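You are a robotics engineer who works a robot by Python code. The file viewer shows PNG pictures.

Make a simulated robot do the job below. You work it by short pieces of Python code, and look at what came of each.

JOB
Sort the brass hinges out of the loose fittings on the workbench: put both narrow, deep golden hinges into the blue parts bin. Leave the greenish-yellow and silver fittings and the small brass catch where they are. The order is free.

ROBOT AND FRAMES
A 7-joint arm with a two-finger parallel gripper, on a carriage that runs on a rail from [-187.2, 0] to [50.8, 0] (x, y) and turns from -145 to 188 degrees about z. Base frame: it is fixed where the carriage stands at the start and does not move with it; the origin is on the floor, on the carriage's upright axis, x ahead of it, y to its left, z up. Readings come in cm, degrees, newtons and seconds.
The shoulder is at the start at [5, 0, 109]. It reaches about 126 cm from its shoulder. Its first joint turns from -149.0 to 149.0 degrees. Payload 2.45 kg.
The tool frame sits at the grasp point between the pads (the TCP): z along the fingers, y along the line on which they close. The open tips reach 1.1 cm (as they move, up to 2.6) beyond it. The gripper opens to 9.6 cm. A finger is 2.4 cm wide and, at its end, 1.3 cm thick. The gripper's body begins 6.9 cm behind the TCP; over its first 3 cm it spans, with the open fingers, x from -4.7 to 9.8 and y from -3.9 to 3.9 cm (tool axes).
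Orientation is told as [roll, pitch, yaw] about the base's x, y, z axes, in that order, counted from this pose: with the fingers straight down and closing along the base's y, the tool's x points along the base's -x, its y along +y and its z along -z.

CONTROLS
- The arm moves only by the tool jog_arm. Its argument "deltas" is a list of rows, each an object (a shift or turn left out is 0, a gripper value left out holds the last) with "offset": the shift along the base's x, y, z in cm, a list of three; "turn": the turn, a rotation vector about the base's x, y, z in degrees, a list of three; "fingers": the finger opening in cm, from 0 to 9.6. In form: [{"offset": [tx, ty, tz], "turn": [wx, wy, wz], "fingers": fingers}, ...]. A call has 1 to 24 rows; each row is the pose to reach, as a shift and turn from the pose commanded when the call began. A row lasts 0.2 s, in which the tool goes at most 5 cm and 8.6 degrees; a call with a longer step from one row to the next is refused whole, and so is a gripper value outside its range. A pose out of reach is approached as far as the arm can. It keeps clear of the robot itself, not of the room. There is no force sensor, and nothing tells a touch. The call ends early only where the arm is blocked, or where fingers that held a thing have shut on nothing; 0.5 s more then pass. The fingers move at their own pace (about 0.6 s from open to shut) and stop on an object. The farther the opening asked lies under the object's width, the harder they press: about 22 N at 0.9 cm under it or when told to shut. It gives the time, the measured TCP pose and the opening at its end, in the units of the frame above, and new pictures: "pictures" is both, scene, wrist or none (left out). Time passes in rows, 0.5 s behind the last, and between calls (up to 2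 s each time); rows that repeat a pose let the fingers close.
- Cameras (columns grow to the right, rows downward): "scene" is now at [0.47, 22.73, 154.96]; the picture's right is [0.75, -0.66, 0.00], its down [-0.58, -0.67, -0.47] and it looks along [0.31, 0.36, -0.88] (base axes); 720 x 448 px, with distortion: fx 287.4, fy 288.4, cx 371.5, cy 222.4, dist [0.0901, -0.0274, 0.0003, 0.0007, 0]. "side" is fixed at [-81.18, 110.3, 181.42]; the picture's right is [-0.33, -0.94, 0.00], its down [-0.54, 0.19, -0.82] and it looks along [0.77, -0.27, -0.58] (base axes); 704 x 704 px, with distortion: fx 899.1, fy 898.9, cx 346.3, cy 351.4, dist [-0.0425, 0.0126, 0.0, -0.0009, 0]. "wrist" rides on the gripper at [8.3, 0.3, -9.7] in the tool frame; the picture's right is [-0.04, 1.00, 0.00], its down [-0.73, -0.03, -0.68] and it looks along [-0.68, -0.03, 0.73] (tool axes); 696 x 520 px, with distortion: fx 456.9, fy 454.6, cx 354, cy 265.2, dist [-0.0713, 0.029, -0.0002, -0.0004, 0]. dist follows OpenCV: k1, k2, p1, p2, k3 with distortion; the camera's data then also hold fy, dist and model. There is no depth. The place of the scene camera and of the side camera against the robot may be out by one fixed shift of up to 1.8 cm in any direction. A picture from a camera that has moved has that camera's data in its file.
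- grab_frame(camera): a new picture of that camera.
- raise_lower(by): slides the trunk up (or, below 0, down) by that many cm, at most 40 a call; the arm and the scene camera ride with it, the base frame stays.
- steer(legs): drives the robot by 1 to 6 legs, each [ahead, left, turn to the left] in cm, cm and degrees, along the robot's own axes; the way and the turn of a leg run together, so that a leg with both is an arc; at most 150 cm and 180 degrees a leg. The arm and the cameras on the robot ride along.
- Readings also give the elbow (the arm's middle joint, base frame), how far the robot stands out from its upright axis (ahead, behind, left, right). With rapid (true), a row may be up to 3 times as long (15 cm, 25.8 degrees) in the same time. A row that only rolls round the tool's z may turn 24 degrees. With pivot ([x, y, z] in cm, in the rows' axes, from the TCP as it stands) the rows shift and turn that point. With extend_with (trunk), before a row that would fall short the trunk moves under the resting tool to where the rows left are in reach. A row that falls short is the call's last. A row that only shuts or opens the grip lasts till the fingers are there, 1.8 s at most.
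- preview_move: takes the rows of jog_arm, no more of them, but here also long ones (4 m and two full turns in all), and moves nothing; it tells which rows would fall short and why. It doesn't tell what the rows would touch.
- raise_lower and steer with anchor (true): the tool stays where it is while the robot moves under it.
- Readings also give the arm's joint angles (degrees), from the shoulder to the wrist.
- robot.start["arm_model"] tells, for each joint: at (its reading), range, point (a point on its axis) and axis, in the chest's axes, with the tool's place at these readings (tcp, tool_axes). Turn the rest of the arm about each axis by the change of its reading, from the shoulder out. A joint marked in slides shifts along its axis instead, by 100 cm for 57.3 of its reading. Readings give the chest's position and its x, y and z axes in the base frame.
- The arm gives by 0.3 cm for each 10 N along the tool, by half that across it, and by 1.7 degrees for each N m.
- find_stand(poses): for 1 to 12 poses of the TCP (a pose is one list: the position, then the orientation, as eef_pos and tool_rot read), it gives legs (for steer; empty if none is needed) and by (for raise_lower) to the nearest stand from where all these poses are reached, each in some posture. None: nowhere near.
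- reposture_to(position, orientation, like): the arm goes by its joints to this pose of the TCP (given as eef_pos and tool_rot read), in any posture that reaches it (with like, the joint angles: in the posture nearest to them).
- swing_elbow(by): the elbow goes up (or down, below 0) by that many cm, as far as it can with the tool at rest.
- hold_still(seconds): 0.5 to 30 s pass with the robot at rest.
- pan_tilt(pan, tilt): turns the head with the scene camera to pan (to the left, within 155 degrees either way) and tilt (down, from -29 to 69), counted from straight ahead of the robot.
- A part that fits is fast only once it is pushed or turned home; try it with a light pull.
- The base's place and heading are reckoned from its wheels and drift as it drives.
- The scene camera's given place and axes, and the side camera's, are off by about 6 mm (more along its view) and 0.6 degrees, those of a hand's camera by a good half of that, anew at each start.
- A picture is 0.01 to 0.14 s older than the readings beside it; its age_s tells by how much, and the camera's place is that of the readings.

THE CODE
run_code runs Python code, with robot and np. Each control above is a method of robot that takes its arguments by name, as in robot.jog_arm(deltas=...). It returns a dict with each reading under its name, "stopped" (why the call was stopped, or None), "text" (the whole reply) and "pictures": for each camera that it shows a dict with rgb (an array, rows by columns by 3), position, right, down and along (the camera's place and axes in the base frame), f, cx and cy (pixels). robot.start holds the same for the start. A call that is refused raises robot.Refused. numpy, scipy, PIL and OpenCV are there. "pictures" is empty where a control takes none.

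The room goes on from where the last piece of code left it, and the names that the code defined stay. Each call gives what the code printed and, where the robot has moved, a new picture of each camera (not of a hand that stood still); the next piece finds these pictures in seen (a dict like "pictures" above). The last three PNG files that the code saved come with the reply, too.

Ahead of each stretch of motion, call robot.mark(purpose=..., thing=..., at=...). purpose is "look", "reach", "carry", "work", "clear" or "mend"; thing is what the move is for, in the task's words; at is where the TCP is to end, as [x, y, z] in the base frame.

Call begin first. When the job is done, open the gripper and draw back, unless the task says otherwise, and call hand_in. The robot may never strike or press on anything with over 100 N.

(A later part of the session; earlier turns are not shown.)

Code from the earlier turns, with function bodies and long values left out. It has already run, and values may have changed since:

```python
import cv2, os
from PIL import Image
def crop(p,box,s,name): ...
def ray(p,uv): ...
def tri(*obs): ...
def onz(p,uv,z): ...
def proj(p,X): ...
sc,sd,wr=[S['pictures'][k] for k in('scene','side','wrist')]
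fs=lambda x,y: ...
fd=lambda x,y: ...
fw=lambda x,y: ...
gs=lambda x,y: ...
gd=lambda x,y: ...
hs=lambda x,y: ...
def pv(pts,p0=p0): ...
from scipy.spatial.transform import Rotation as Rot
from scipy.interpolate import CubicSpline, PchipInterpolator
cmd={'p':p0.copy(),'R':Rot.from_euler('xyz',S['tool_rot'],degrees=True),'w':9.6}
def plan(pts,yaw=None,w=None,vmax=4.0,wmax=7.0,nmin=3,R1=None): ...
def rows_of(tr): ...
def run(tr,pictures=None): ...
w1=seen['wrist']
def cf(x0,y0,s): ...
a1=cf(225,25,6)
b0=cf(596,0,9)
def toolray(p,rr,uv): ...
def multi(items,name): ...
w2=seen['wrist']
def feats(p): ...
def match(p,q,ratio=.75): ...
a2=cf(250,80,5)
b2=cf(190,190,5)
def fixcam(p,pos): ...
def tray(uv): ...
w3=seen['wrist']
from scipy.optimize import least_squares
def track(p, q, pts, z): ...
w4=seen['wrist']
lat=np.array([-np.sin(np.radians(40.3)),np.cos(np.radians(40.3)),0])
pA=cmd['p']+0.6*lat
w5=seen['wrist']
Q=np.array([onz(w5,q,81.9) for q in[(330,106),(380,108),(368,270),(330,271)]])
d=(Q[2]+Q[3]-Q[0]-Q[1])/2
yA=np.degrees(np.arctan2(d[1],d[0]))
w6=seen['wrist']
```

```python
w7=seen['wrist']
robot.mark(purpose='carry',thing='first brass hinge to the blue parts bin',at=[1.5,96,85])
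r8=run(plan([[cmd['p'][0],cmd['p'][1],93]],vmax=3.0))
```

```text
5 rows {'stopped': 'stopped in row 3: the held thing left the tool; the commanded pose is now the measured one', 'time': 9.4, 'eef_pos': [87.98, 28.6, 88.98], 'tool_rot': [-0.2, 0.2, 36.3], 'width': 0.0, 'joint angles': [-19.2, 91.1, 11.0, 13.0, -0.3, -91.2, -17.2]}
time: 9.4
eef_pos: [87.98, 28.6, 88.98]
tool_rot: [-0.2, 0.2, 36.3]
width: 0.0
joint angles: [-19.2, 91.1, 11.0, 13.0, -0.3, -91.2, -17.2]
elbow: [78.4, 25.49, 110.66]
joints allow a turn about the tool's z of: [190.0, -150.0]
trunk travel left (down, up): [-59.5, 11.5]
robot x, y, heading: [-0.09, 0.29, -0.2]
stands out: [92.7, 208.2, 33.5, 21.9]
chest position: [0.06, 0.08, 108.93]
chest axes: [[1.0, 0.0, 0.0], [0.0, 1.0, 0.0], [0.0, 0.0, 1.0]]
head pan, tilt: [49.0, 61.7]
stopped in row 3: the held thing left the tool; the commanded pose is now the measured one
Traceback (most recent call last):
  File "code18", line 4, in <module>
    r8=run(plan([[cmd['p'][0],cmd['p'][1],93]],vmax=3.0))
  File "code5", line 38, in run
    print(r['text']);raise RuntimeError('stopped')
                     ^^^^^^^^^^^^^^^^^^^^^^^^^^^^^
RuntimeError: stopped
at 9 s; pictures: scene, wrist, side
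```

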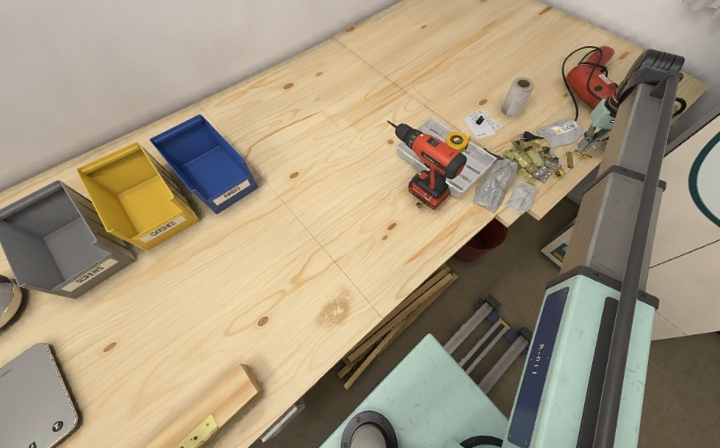

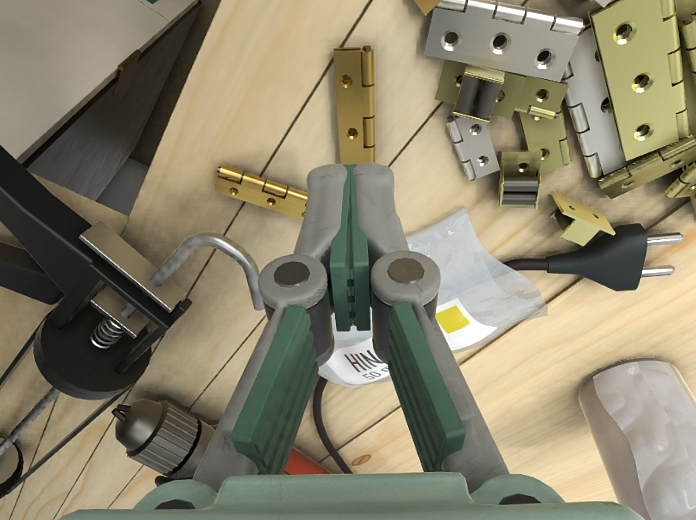

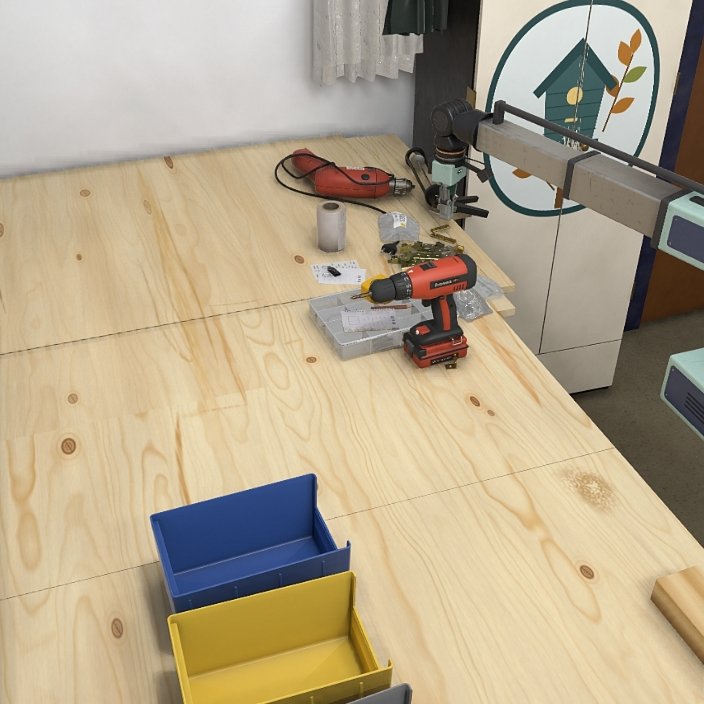

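```python
w8=seen['wrist']
cmd['p']=np.array([87.93,28.55,88.96]);cmd['R']=Rot.from_euler('xyz',[-.2,.2,36.3],degrees=True)
multi([(w6,(270,100,440,340),4),(w7,(270,100,440,340),4)],'a.png')
multi([(w4,(290,90,420,340),4),(w8,(290,90,420,340),4)],'b.png')
def track(p,q,pts,z):
    c=[(300,100),(600,100),(600,300),(300,300)]
    H=cv2.getPerspectiveTransform(np.float32(c),np.float32(proj(q,np.array([onz(p,u,z) for u in c]))))
    g=lambda x:cv2.cvtColor(np.asarray(x['rgb']).astype(np.uint8),cv2.COLOR_RGB2GRAY)
    gp=g(p);qw=cv2.warpPerspective(g(q),H,(696,520),flags=cv2.INTER_CUBIC|cv2.WARP_INVERSE_MAP)
    out=[];sco=[]
    for x,y in np.int32(pts):
        T=gp[y-8:y+9,x-8:x+9];I=qw[y-18:y+19,x-18:x+19]
        C=cv2.matchTemplate(I,T,cv2.TM_CCOEFF_NORMED);j,i=np.unravel_index(C.argmax(),C.shape);s=C[j,i]
        if 0<i<20 and 0<j<20:
            di=(C[j,i-1]-C[j,i+1])/2/(C[j,i-1]-2*s+C[j,i+1]);dj=(C[j-1,i]-C[j+1,i])/2/(C[j-1,i]-2*s+C[j+1,i])
        else: di=dj=0;s=0
        out.append((x+i-10+di,y+j-10+dj));sco.append(s)
    return cv2.perspectiveTransform(np.float32(out)[:,None],H)[:,0],np.array(sco)
mask=np.zeros((520,696),np.uint8);mask[20:245,465:676]=1;mask[245:480,535:676]=1;mask[350:470,280:420]=1;mask[225:270,185:215]=1;mask[20:490,20:170]=1
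pts=cv2.goodFeaturesToTrack(cv2.cvtColor(np.asarray(w3['rgb']).astype(np.uint8),cv2.COLOR_RGB2GRAY),110,.01,8,mask=mask)[:,0]
views=[w1,w2,w3,w4,w5,w6,w7,w8]
T=[track(w3,v,pts,82.2) for v in views]
good=np.array([t[1]>.85 for t in T]);keep=good.sum(0)>=6;print(keep.sum(),good[:,keep].sum(1))
UV=np.array([t[0] for t in T])[:,keep];G=good[:,keep]
X0=np.array([onz(w3,u,82.2) for u in pts[keep]])
def camv(v,t):
    q=dict(v);q['position']=v['position']+t[:3];Rr=Rot.from_rotvec(t[3:],degrees=True)
    for k in('right','down','along'):q[k]=Rr.apply(v[k])
    return q
def res(x):
    c=x[:48].reshape(8,6);X=x[48:].reshape(-1,3)
    return np.concatenate([((proj(camv(v,c[i]),X)-UV[i])[G[i]]).ravel()/.3 for i,v in enumerate(views)]+[c[:,:3].ravel()/.1,c[:,3:].ravel()/.07])
o=least_squares(res,np.r_[np.zeros(48),X0.ravel()],loss='soft_l1',max_nfev=40)
c=o.x[:48].reshape(8,6);VB=[camv(v,c[i]) for i,v in enumerate(views)]
for v,cc in zip(VB,c):print(v['position'].round(2),cc.round(2))
XB=o.x[48:].reshape(-1,3);print(np.median(abs(o.fun)),np.sort(XB[:,2]).round(2))
```

```text
88 [41 88 88 88 88 88 88 50]
[ 80.49  22.78 105.22] [ 0.04 -0.09  0.68  0.01  0.11 -0.05]
[81.44 22.81 95.75] [-0.06 -0.09  0.08 -0.09 -0.04 -0.13]
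[81.72 23.1  93.75] [ 0.06 -0.07 -0.04 -0.01 -0.02 -0.02]
[81.72 23.12 93.65] [ 0.08  0.02 -0.06  0.02  0.05  0.03]
[81.3  23.45 94.14] [ 0.02 -0.03 -0.02 -0.02 -0.04  0.  ]
[80.98 23.97 93.2 ] [ 0.13  0.05 -0.04  0.04  0.11  0.03]
[80.91 24.   93.19] [ 0.16  0.02  0.01  0.08  0.02 -0.02]
[81.04 24.08 98.86] [ 0.02  0.06  0.23 -0.05  0.1   0.07]
0.346569598827197 [80.67 80.68 80.77 80.78 80.79 80.84 80.87 80.9  80.9  80.92 80.92 80.94
 80.95 80.95 80.96 80.96 80.97 80.97 80.97 81.01 81.02 81.02 81.04 81.05
 81.05 81.06 81.08 81.08 81.09 81.1  81.12 81.18 81.21 81.23 81.23 81.26
 81.29 81.36 81.37 81.37 81.38 81.38 81.41 81.45 81.48 81.49 81.5  81.52
 81.54 81.55 81.56 81.57 81.57 81.58 81.59 81.63 81.64 81.69 81.72 81.73
 81.74 81.76 81.77 81.88 82.01 82.16 82.17 82.18 82.18 82.2  82.21 82.26
 83.25 83.37 83.65 83.76 83.78 83.84 83.85 83.88 83.88 83.9  83.95 83.96
 83.99 84.06 84.27 84.43]
at 9 s; pictures: a.png, b.png
```

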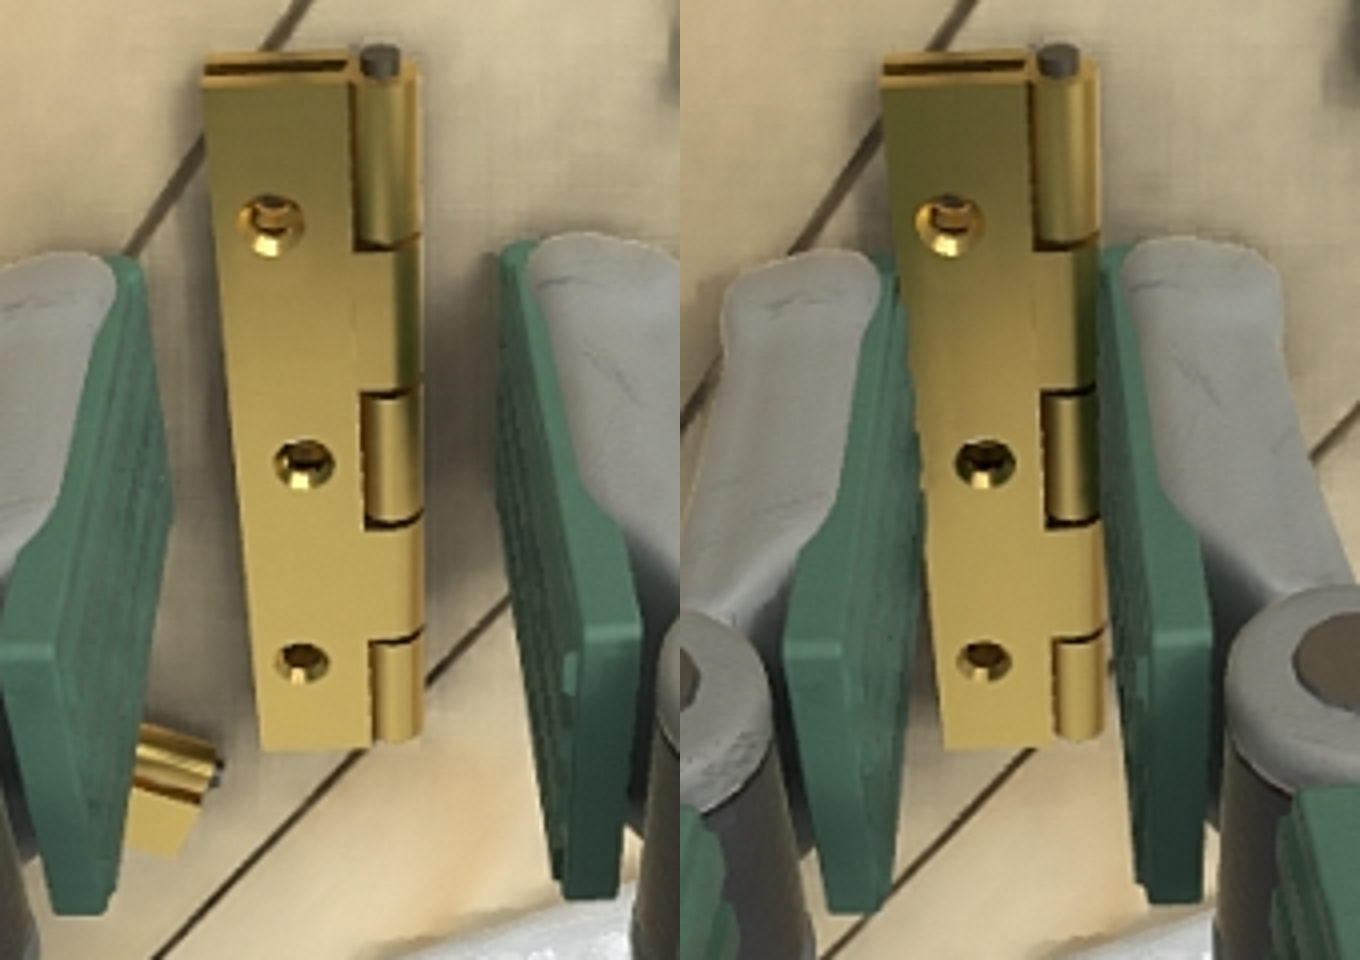

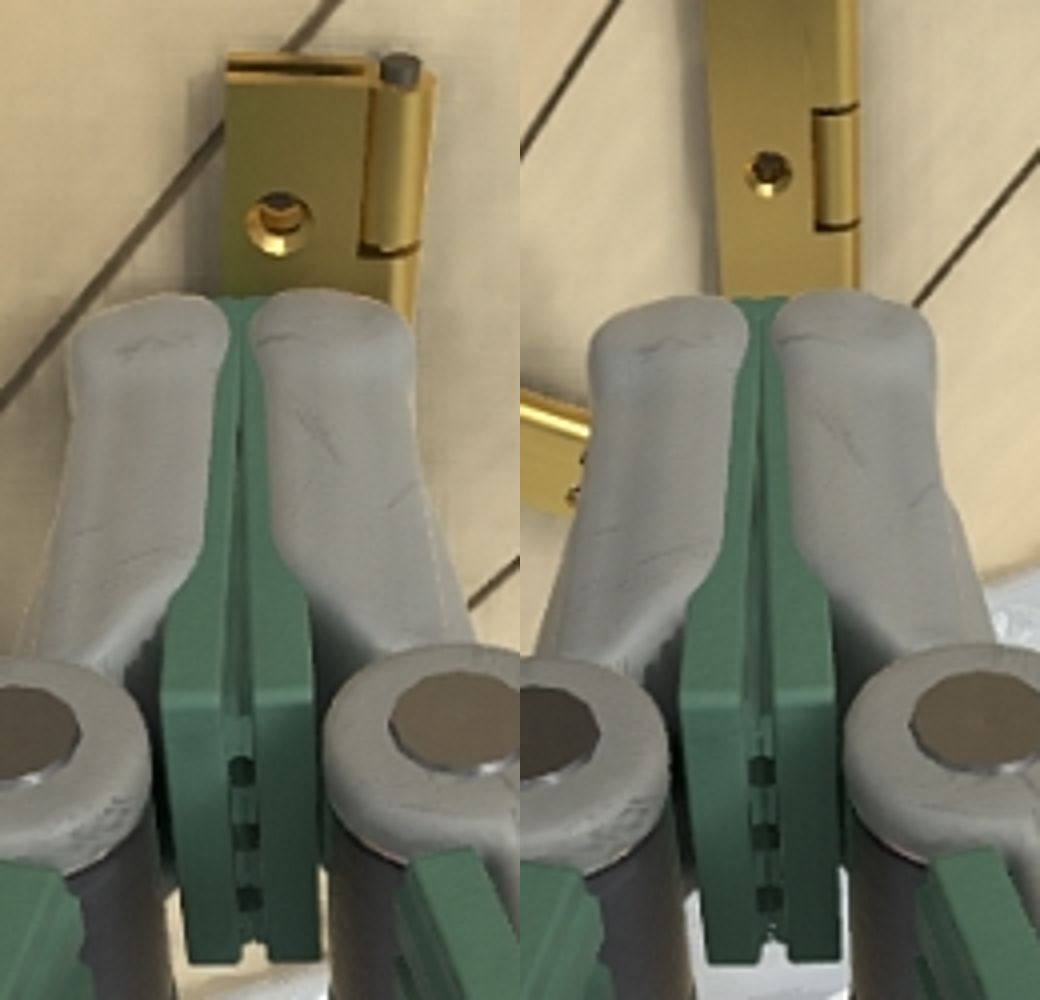

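```python
def camv2(v,t,m):
    q=dict(v);Rc=np.array([v['right'],v['down'],v['along']]).T
    Rn=Rot.from_rotvec(t[3:],degrees=True).as_matrix()@Rc@Rot.from_rotvec(m[:3],degrees=True).as_matrix()
    q['position']=v['position']+t[:3];q['right'],q['down'],q['along']=Rn.T
    q['f']=v['f']*(1+m[3]/100);q['fy']=v['fy']*(1+m[3]/100)
    return q
def res(x):
    m=x[:4];c=x[4:52].reshape(8,6);X=x[52:].reshape(-1,3)
    e=np.concatenate([((proj(camv2(v,c[i],m),X)-UV[i])[G[i]]).ravel()/.35 for i,v in enumerate(views)])
    e=np.sign(e)*np.sqrt(2*(np.sqrt(1+e*e)-1))
    return np.r_[e,c[:,:3].ravel()/.08,c[:,3:].ravel()/.07,m/.4]
o=least_squares(res,np.r_[np.zeros(52),X0.ravel()],max_nfev=60)
mm=o.x[:4];c=o.x[4:52].reshape(8,6);VB=[camv2(v,c[i],mm) for i,v in enumerate(views)];print(mm.round(2))
for v,cc in zip(VB,c):print(v['position'].round(2),cc.round(2))
XB=o.x[52:].reshape(-1,3);print(np.median(abs(o.fun)),np.sort(XB[:,2]).round(2))
V0=camv2(wr,np.zeros(6),mm)
a3=cf(250,90,5)
for n,u,v,w in[('hA1',a1(659,231),a2(448,260),a3(418,294)),('hA2',a1(693,477),a2(486,529),a3(462,590)),('hA3',a1(696,701),a2(486,761),a3(463,834)),('cA2',a1(660,804),a2(441,866),a3(414,946))]:
    print(n,tri((VB[0],u),(VB[1],v),(VB[2],w)))
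print(tri((V0,b0(264,124)),(VB[0],a1(199,720)),(VB[1],b2(205,226))),tri((V0,b0(648,35)),(VB[0],a1(535,859)),(VB[1],a2(297,917))))
for u,v,w in[(a2(290,745),a2(747,720),2.98),(a2(244,425),a2(758,405),3.0)]:
    d1=np.diag([-1,1,-1.])@ray(V0,u)[1];d2=np.diag([-1,1,-1.])@ray(V0,v)[1]
    P1=d1/-d1[0];P2=d2/-d2[0];k=w/(P2[1]-P1[1]);print('tip rel. camera',(k*P1).round(2),(k*P2).round(2))
im=np.asarray(w3['rgb']).astype(np.uint8).copy();im=cv2.resize(im,None,fx=2,fy=2)
for u,X in zip(pts[keep],XB):
    cv2.circle(im,(int(2*u[0]),int(2*u[1])),2,(255,0,0),-1);cv2.putText(im,'%.1f'%(X[2]-80),(int(2*u[0])+2,int(2*u[1])),0,.4,(0,0,255),1)
Image.fromarray(im).save('a.png')
```

```text
[ 0.25  0.03 -0.07 -0.1 ]
[ 80.47  22.87 104.57] [ 0.02 -0.    0.03  0.02 -0.01 -0.06]
[81.38 22.85 95.66] [-0.12 -0.05 -0.01 -0.07 -0.03 -0.1 ]
[81.64 23.13 93.78] [-0.02 -0.04 -0.01 -0.   -0.04  0.01]
[81.64 23.14 93.68] [-0.    0.04 -0.03  0.02  0.03  0.05]
[81.24 23.46 94.15] [-0.04 -0.02 -0.01 -0.01 -0.04  0.02]
[80.93 23.94 93.26] [0.08 0.02 0.02 0.03 0.06 0.03]
[80.87 23.97 93.25] [ 0.12 -0.01  0.07  0.06 -0.01 -0.01]
[80.99 24.07 98.58] [-0.03  0.05 -0.05 -0.04  0.04  0.07]
0.29135265056696197 [81.4  81.4  81.48 81.5  81.5  81.56 81.59 81.63 81.63 81.64 81.65 81.65
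 81.66 81.67 81.67 81.67 81.68 81.68 81.69 81.69 81.73 81.74 81.74 81.76
 81.77 81.78 81.79 81.79 81.79 81.81 81.84 81.89 81.91 81.92 81.94 81.96
 81.98 82.05 82.07 82.07 82.07 82.08 82.09 82.13 82.18 82.19 82.19 82.2
 82.23 82.23 82.24 82.25 82.26 82.26 82.27 82.31 82.31 82.34 82.34 82.37
 82.39 82.42 82.45 82.54 82.66 82.8  82.8  82.81 82.83 82.83 82.85 82.88
 83.8  83.95 84.22 84.32 84.34 84.39 84.43 84.44 84.48 84.49 84.5  84.5
 84.53 84.67 84.85 84.98]
hA1 (array([86.97, 26.52, 81.88]), [0.0, 0.01, 0.01])
hA2 (array([88.46, 27.97, 81.87]), [0.0, 0.0, 0.0])
hA3 (array([90.17, 29.27, 81.79]), [0.01, 0.01, 0.01])
cA2 (array([91.17, 29.59, 81.89]), [0.0, 0.01, 0.0])
(array([92.7 , 25.68, 82.27]), [0.11, 0.11, 0.03]) (array([92.02, 28.82, 82.34]), [0.09, 0.11, 0.03])
tip rel. camera [-9.09 -1.88 11.75] [-9.09  1.1  11.87]
tip rel. camera [-6.73 -1.9  11.78] [-6.73  1.1  11.81]
at 9 s; pictures: a.png
```

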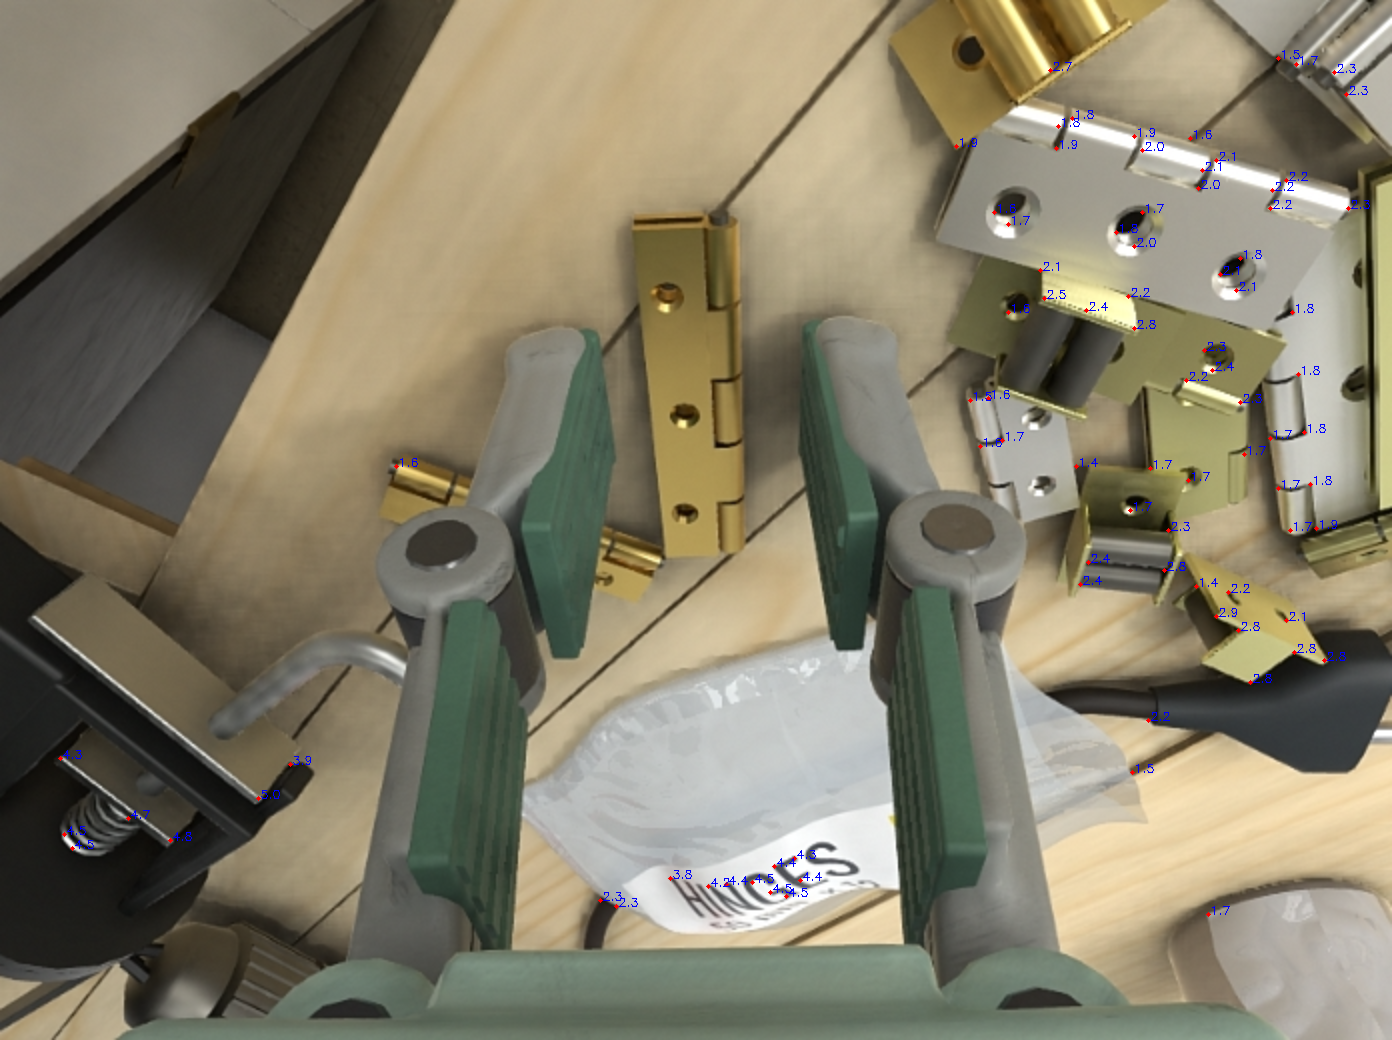

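```python
def hinge_from(v,h1,h2):
    return onz(v,h1,81.87),onz(v,h2,81.87)
g7=hinge_from(VB[6],(337.2,156.2),(346.2,215.7));g8=hinge_from(VB[7],(346,81),(351.8,133.2))
print(g7,g8,[np.degrees(np.arctan2(*(g[1]-g[0])[1::-1])) for g in(g7,g8)])
dyaw=np.diff([np.degrees(np.arctan2(*(g[1]-g[0])[1::-1])) for g in(g7,g8)])[0]
yA=36.3+dyaw;al=np.array([np.cos(np.radians(yA)),np.sin(np.radians(yA)),0])
sh=(VB[6]['position']-VB[7]['position'])+(g8[1]-g7[1])+0.6*al
pA=cmd['p']+sh;pA[2]=83.25;print(sh,pA,yA)
robot.mark(purpose='mend',thing='first brass hinge',at=pA.tolist())
R1=Rot.from_euler('z',yA,degrees=True)
tr=[(np.r_[pA[:2],z],R1,2.6) for z in(88.2,86.8,85.4,84.4,83.7,83.25)]
r9=run(tr)
```

```text
(array([86.33, 27.11, 81.87]), array([87.9 , 28.46, 81.87])) (array([86.27, 27.2 , 81.87]), array([87.87, 28.54, 81.87])) [np.float64(40.691335083475025), np.float64(39.94617394993548)]
[ 0.33107431  0.33499917 -5.33680429] [88.26107431 28.88499917 83.25      ] 35.55483886646045
6 rows {'stopped': None, 'time': 10.9, 'eef_pos': [88.12, 29.07, 83.72], 'tool_rot': [-0.2, 0.1, 35.9], 'width': 2.62, 'joint angles': [-19.4, 87.6, 11.1, 13.0, -0.2, -87.6, -16.5]}
at 11 s; pictures: scene, wrist, side
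```

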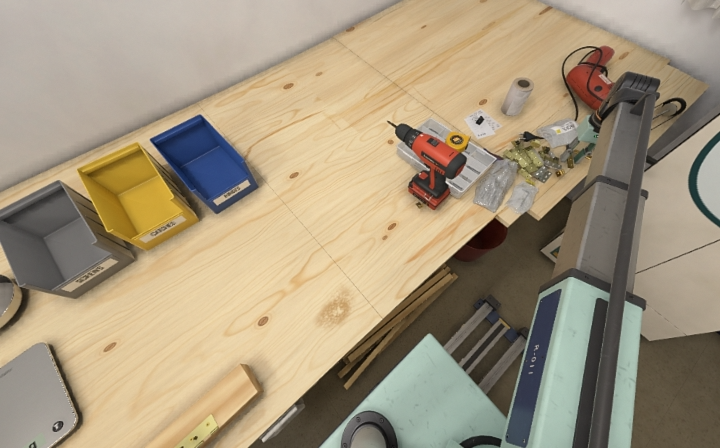

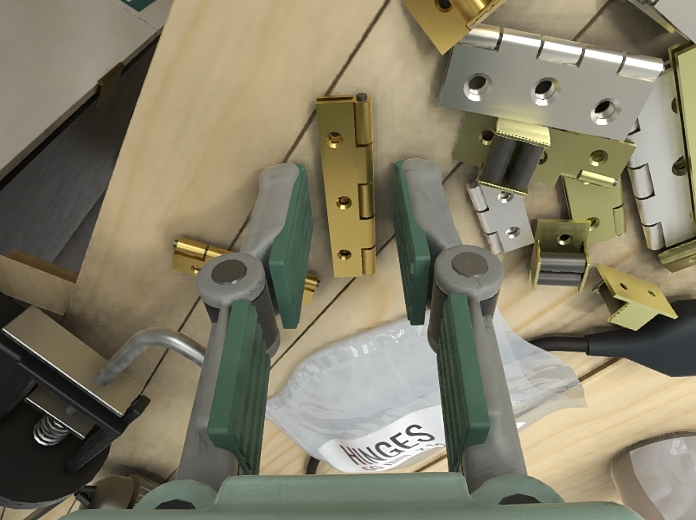

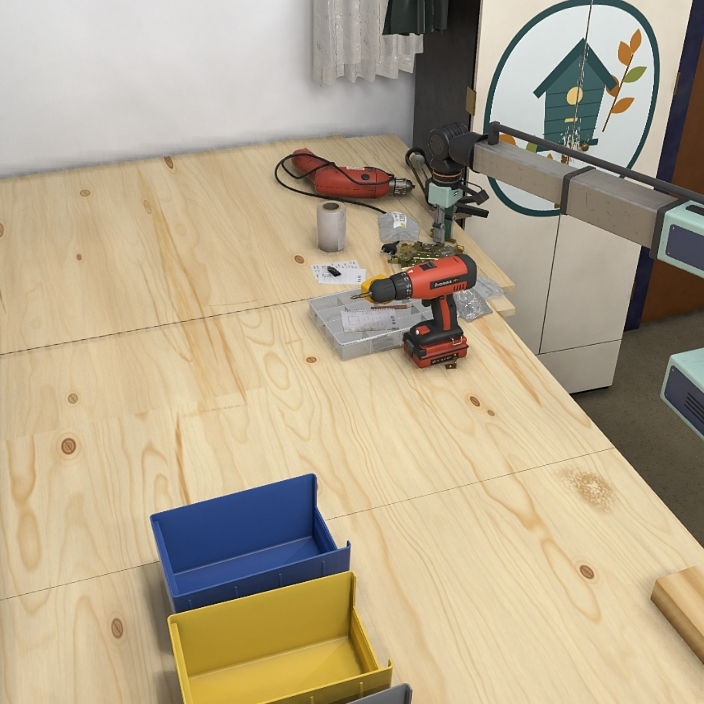

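```python
w9=seen['wrist']
q=np.r_[pA[:2],83.5]
r10=run([(q,R1,1.05)]*4)
```

```text
4 rows {'stopped': None, 'time': 11.8, 'eef_pos': [88.26, 29.06, 83.66], 'tool_rot': [-0.2, 0.0, 35.9], 'width': 1.45, 'joint angles': [-19.3, 87.7, 11.1, 13.1, -0.2, -87.7, -16.6]}
at 12 s; pictures: scene, wrist, side
```

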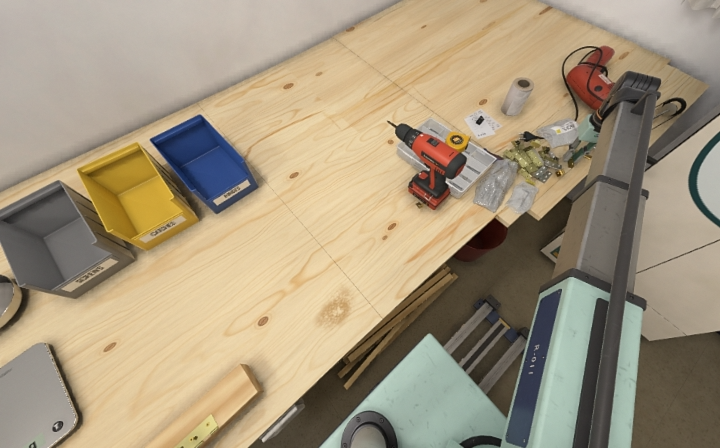

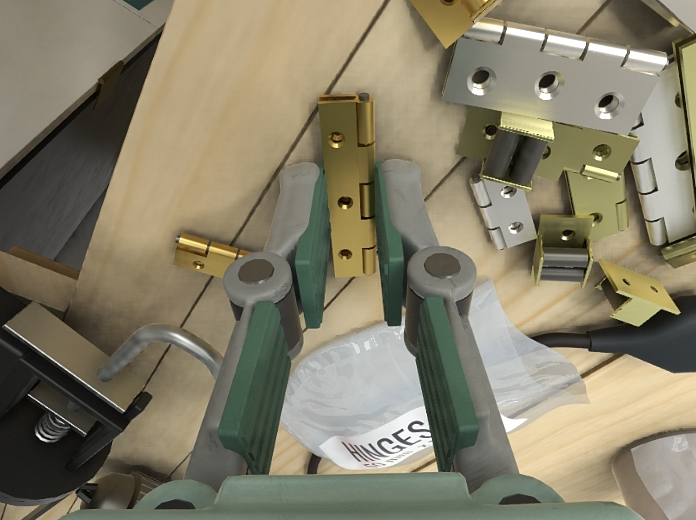

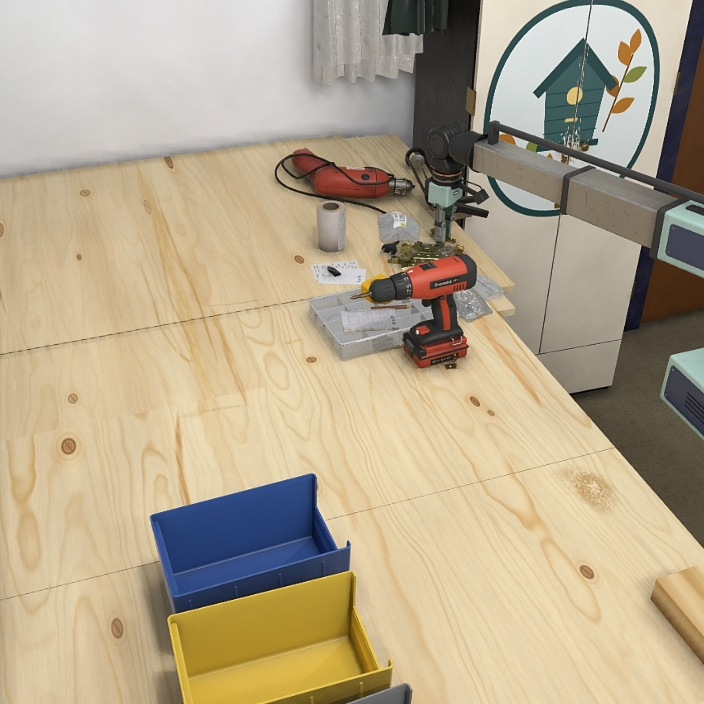

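```python
w10=seen['wrist']
robot.mark(purpose='carry',thing='first brass hinge to the blue parts bin',at=[1.5,96,85])
r11=run([(np.r_[pA[:2],z],R1,None) for z in(83.7,83.95,84.3,84.8,85.4,86.0)])
```

```text
6 rows {'stopped': 'stopped in row 5: the held thing left the tool; the commanded pose is now the measured one', 'time': 13.1, 'eef_pos': [88.14, 29.03, 85.18], 'tool_rot': [-0.2, 0.1, 35.9], 'width': 1.0, 'joint angles': [-19.3, 88.6, 11.1, 13.0, -0.2, -88.6, -16.6]}
time: 13.1
eef_pos: [88.14, 29.03, 85.18]
tool_rot: [-0.2, 0.1, 35.9]
width: 1.0
joint angles: [-19.3, 88.6, 11.1, 13.0, -0.2, -88.6, -16.6]
elbow: [78.88, 25.77, 106.95]
joints allow a turn about the tool's z of: [180.0, -150.0]
trunk travel left (down, up): [-59.5, 11.5]
robot x, y, heading: [-0.09, 0.29, -0.2]
stands out: [93.0, 208.2, 33.8, 21.9]
chest position: [0.06, 0.08, 108.93]
chest axes: [[1.0, 0.0, 0.0], [0.0, 1.0, 0.0], [0.0, 0.0, 1.0]]
head pan, tilt: [49.0, 61.7]
stopped in row 5: the held thing left the tool; the commanded pose is now the measured one
Traceback (most recent call last):
  File "code23", line 4, in <module>
    r11=run([(np.r_[pA[:2],z],R1,None) for z in(83.7,83.95,84.3,84.8,85.4,86.0)])
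  File "code5", line 38, in run
    print(r['text']);raise RuntimeError('stopped')
                     ^^^^^^^^^^^^^^^^^^^^^^^^^^^^^
RuntimeError: stopped
at 13 s; pictures: scene, wrist, side
```

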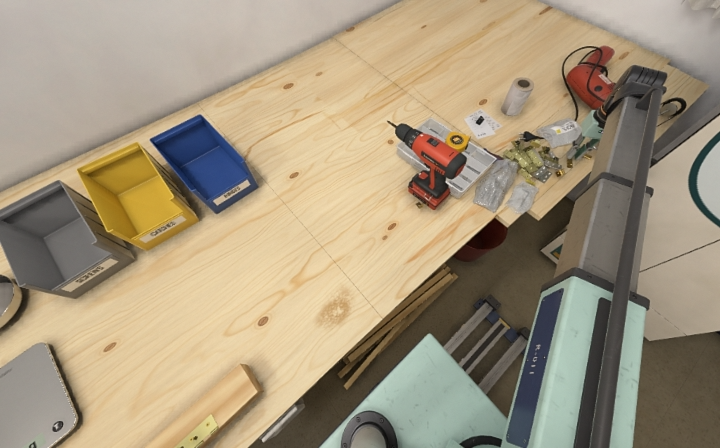

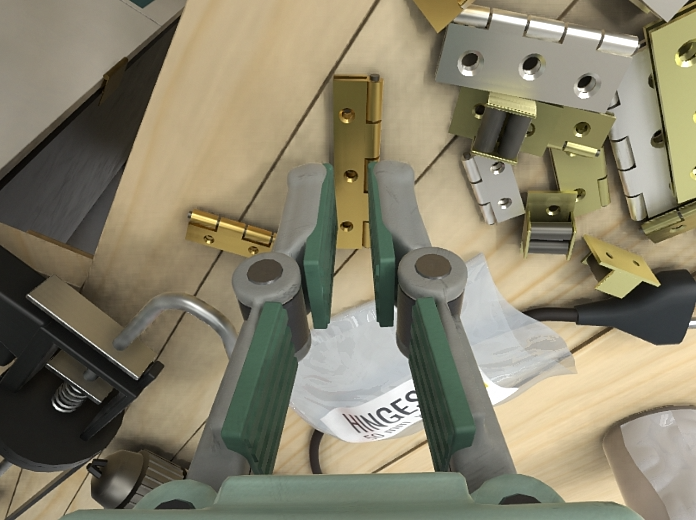

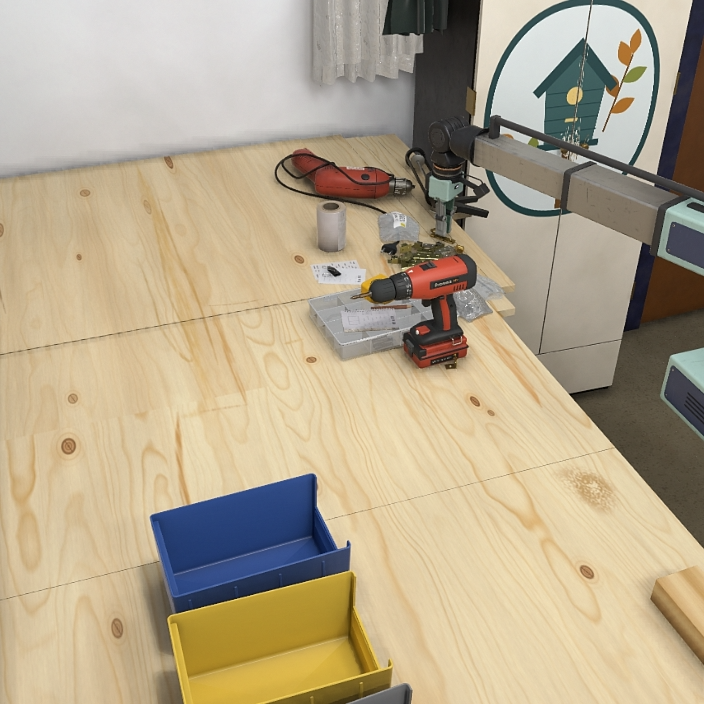

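```python
w11=seen['wrist']
cmd['p']=np.array([88.2,29.03,85.15]);cmd['R']=Rot.from_euler('xyz',[-.2,.1,35.9],degrees=True)
multi([(w9,(295,85,405,285),5),(w10,(295,85,405,285),5)],'a.png')
multi([(w9,(310,88,380,118),9),(w10,(310,88,380,118),9)],'b.png')
crop(w11,(260,60,440,260),5,'c.png')
```

```text
at 13 s; pictures: a.png, b.png, c.png
```

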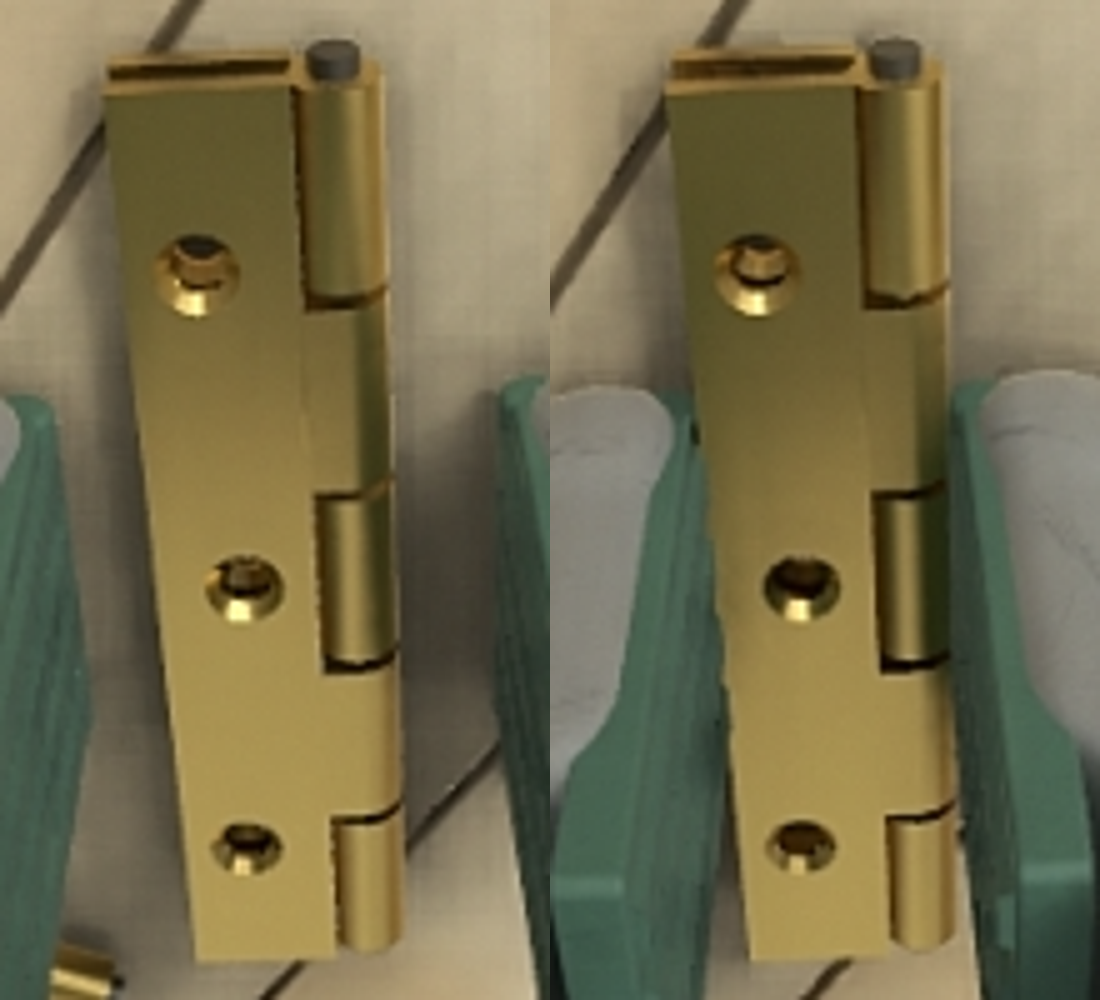

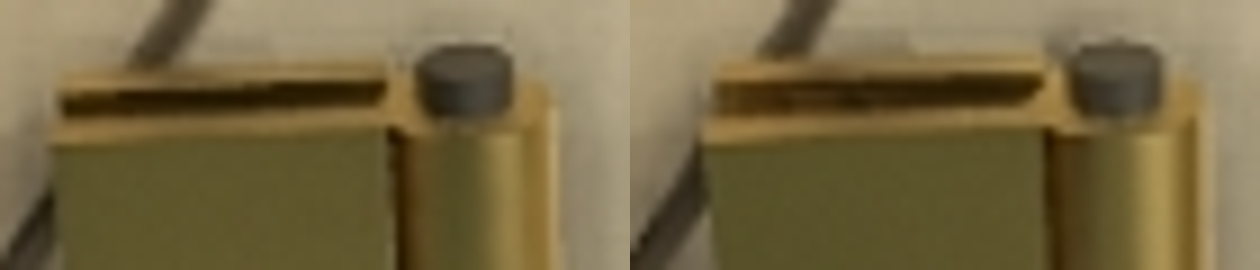

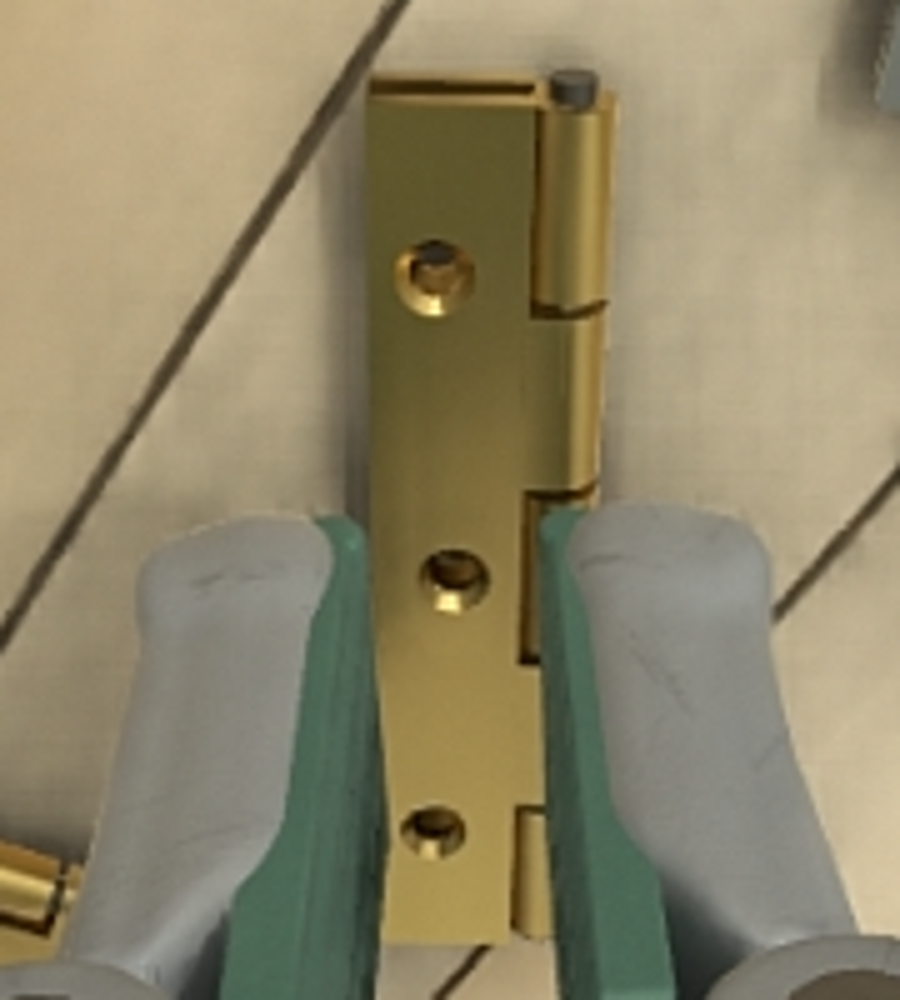

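```python
def locate(v):
    uv,s=track(w3,v,pts[keep],82.2);ok=s>.85
    f=lambda t:np.r_[(proj(camv2(v,t,mm),XB)-uv)[ok].ravel()/.35,t[:3]/.1,t[3:]/.08]
    o=least_squares(f,np.zeros(6),loss='soft_l1');print('locate',ok.sum(),o.x.round(2));return camv2(v,o.x,mm)
V9,V10,V11=locate(w9),locate(w10),locate(w11);print(V9['position'],V10['position'],V11['position'])
c11=cf(260,60,5)
A=np.array([onz(V11,c11(367,106),81.87),onz(V11,c11(617,95),81.63),onz(V11,(375.3,246.5),81.63),onz(V11,c11(379,946),81.87)]);print('A',A)
B=np.array([onz(VB[0],a1(104,708),81.8),onz(VB[0],a1(152,588),81.6),onz(VB[0],a1(658,798),81.6),onz(VB[0],a1(603,914),81.8)]);print('B',B)
print(onz(VB[1],b2(92,216),81.8),onz(VB[1],b2(678,423),81.8),onz(VB[1],b2(145,72),81.6),onz(VB[1],b2(116,103),81.6),onz(VB[1],b2(742,325),81.6))
multi([(w8,(60,150,330,340),4)],'a.png')
multi([(w11,(10,195,290,400),4)],'b.png')
```

```text
locate 71 [ 0.05  0.21 -0.03  0.02  0.03  0.08]
locate 81 [ 0.06 -0.07 -0.05  0.02  0.03  0.09]
locate 79 [ 0.03 -0.02  0.05 -0.02 -0.03  0.09]
[81.15235299 24.47800063 93.24908186] [81.29776188 24.4568636  93.31640379] [81.28019909 24.43425233 94.7902368 ]
A [[85.56 26.53 81.87]
 [84.79 27.72 81.63]
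 [90.06 31.2  81.63]
 [90.82 29.91 81.87]]
B [[93.51 25.03 81.8 ]
 [92.32 24.82 81.6 ]
 [91.27 29.63 81.6 ]
 [92.51 29.89 81.8 ]]
[93.54 25.05 81.8 ] [92.52 29.93 81.8 ] [92.2  24.78 81.6 ] [92.59 24.74 81.6 ] [91.46 29.8  81.6 ]
at 13 s; pictures: a.png, b.png
```

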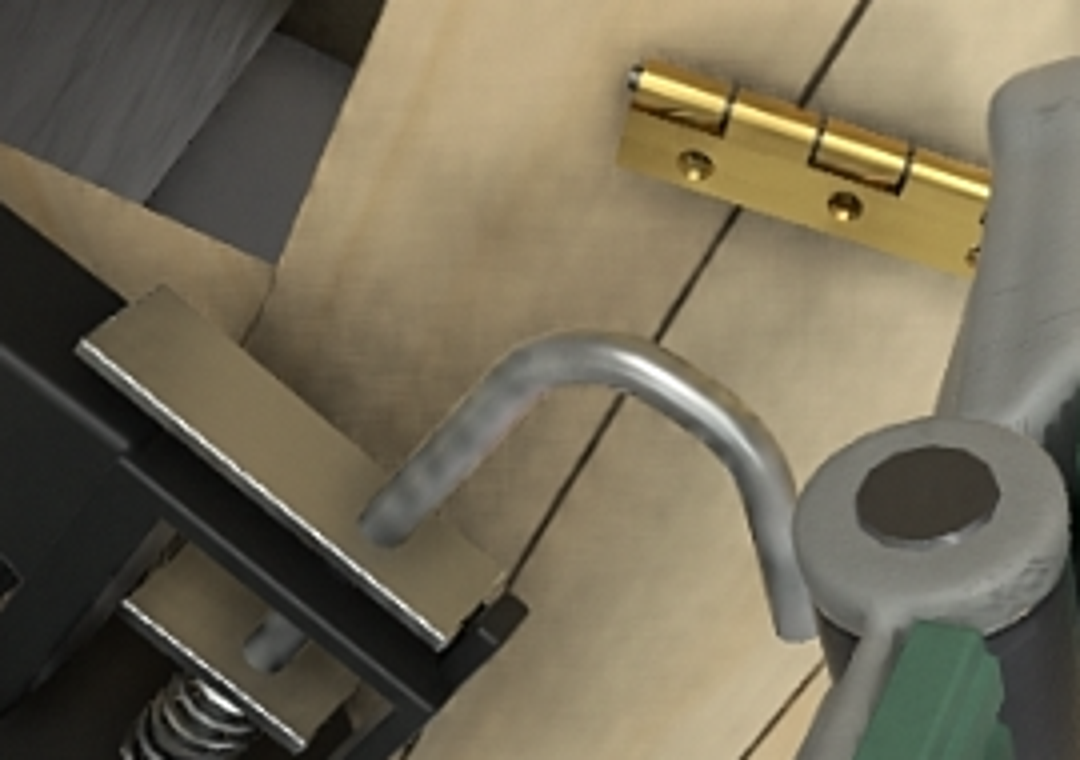

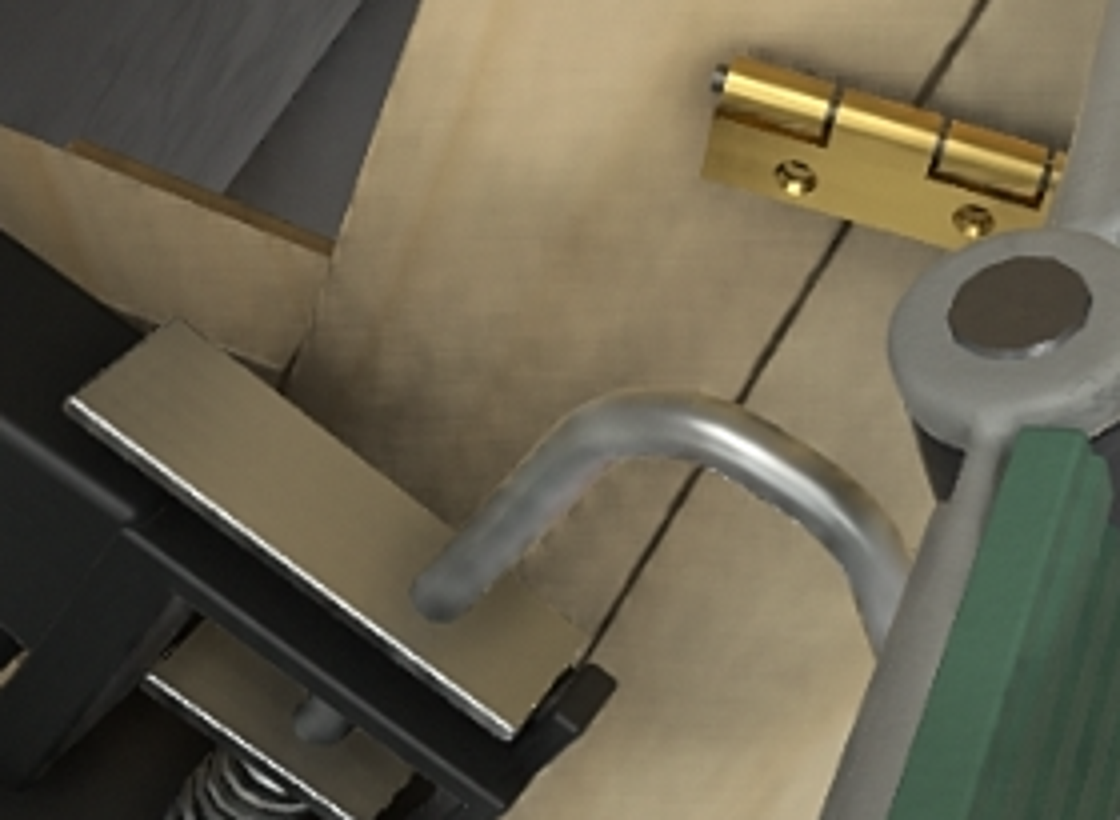

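```python
k8=cf(60,150,4);k11=cf(10,195,4)
H8=[(383,525),(450,450),(520,378),(580,358),(650,372),(720,420),(765,480),(797,630)]
H11=np.array([(437,598),(520,510),(590,437),(660,422),(740,437),(820,490),(870,550),(900,620)],float)
H11=PchipInterpolator(np.arange(8),H11)(np.linspace(0,7,140))
H0=PchipInterpolator(np.arange(8),np.array([(78,742),(165,560),(255,395),(330,322),(430,293),(540,303),(600,370),(680,525)],float))(np.linspace(0,7,140))
hook=[]
for u in H8:
    best=min((tri((VB[7],k8(*u)),(V0,b0(*v))) for v in H0),key=lambda t:t[1][0]+.1*abs(t[0][2]-84.5))
    b2_=min((tri((VB[7],k8(*u)),(V11,k11(*v))) for v in H11),key=lambda t:t[1][0]+.01*abs(t[0][2]-84.5))
    print(best,b2_);hook.append(b2_[0])
hook=np.array(hook[:-1])
def frame(Q):
    d=Q[3]-Q[0];d[2]=0;L=np.linalg.norm(d);d/=L;return (Q[0]+Q[3])/2,d,np.array([-d[1],d[0],0]),L
im=np.full((800,1000,3),255,np.uint8);px=lambda P:np.int32(np.c_[(P[:,0]-80)*50,(35-P[:,1])*50])
for Q in(A,B):cv2.fillPoly(im,[px(Q)],(200,160,40))
cv2.polylines(im,[px(hook)],False,(120,120,120),25)
for Q,off,col in((A,.75,(0,150,0)),(A,-.3,(0,220,220)),(B,.63,(0,0,255)),(B,-.4,(255,0,0))):
    m,d,n,L=frame(Q);print(m,np.degrees(np.arctan2(d[1],d[0])),L)
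    for s in(-1,1):
        cv2.polylines(im,[px(np.array([m+s*d*(L/2+a)+n*(off+b) for a,b in((.1,-1.2),(1.9,-1.2),(1.9,1.2),(.1,1.2))]))],True,col,2)
Image.fromarray(im).save('a.png')
```

```text
(array([97.39, 24.54, 84.44]), [0.05, 0.05]) (array([97.85, 24.59, 84.09]), [0.0, 0.0])
(array([96.18, 24.84, 84.2 ]), [0.0, 0.0]) (array([95.79, 24.82, 84.56]), [0.0, 0.0])
(array([94.74, 25.1 , 84.22]), [0.0, 0.0]) (array([95.04, 25.13, 83.92]), [0.0, 0.0])
(array([93.44, 25.45, 84.98]), [0.0, 0.0]) (array([94.18, 25.53, 84.17]), [0.0, 0.0])
(array([93.35, 26.11, 84.84]), [0.0, 0.0]) (array([93.97, 26.21, 84.16]), [0.0, 0.0])
(array([93.39, 26.91, 85.  ]), [0.01, 0.01]) (array([93.93, 27.03, 84.42]), [0.0, 0.0])
(array([93.86, 27.64, 85.04]), [0.01, 0.01]) (array([94.07, 27.69, 84.81]), [0.0, 0.0])
(array([95.12, 28.69, 85.57]), [0.03, 0.03]) (array([100.45,  30.12,  80.63]), [0.35, 0.35])
[88.19 28.22 81.87] 32.72421420622111 6.252359554600159
[88.19 28.22 81.87] 32.72421420622111 6.252359554600159
[93.01 27.46 81.8 ] 101.62698098230602 4.961814184348301
[93.01 27.46 81.8 ] 101.62698098230602 4.961814184348301
at 13 s; pictures: a.png
```

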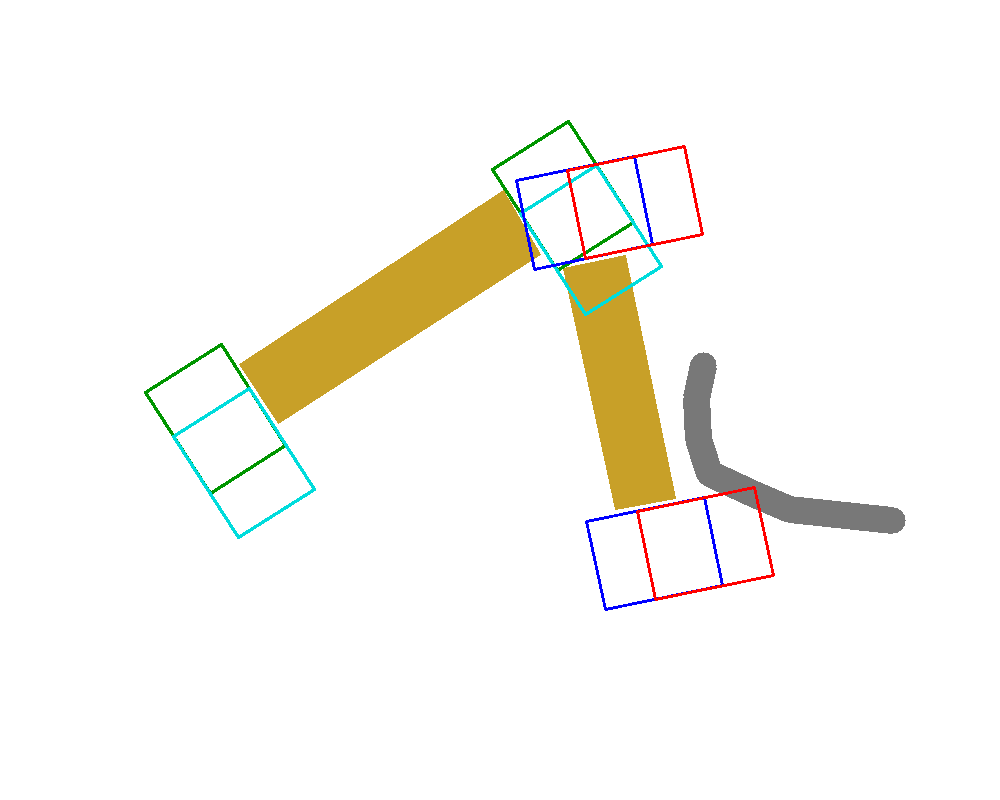

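```python
pA=np.array([87.88,29.36,85.0])
robot.mark(purpose='mend',thing='first brass hinge',at=[87.88,29.36,83.1])
tr=plan([pA],yaw=123,wmax=20)
tr=[(p,R,7.6 if i>=len(tr)-2 else None) for i,(p,R,w) in enumerate(tr)]
try:
    r12=run(tr)
except robot.Refused as e:
    print(e)
    tr=plan([pA],yaw=123,wmax=8.4)
    tr=[(p,R,7.6 if i>=len(tr)-4 else None) for i,(p,R,w) in enumerate(tr)]
    r12=run(tr)
```

```text
6 rows {'stopped': None, 'time': 14.8, 'eef_pos': [88.06, 29.37, 85.02], 'tool_rot': [-0.2, 0.1, 123.0], 'width': 7.59, 'joint angles': [-19.5, 88.5, 11.1, 12.9, -0.1, -88.4, -103.5]}
at 15 s; pictures: scene, wrist, side
```

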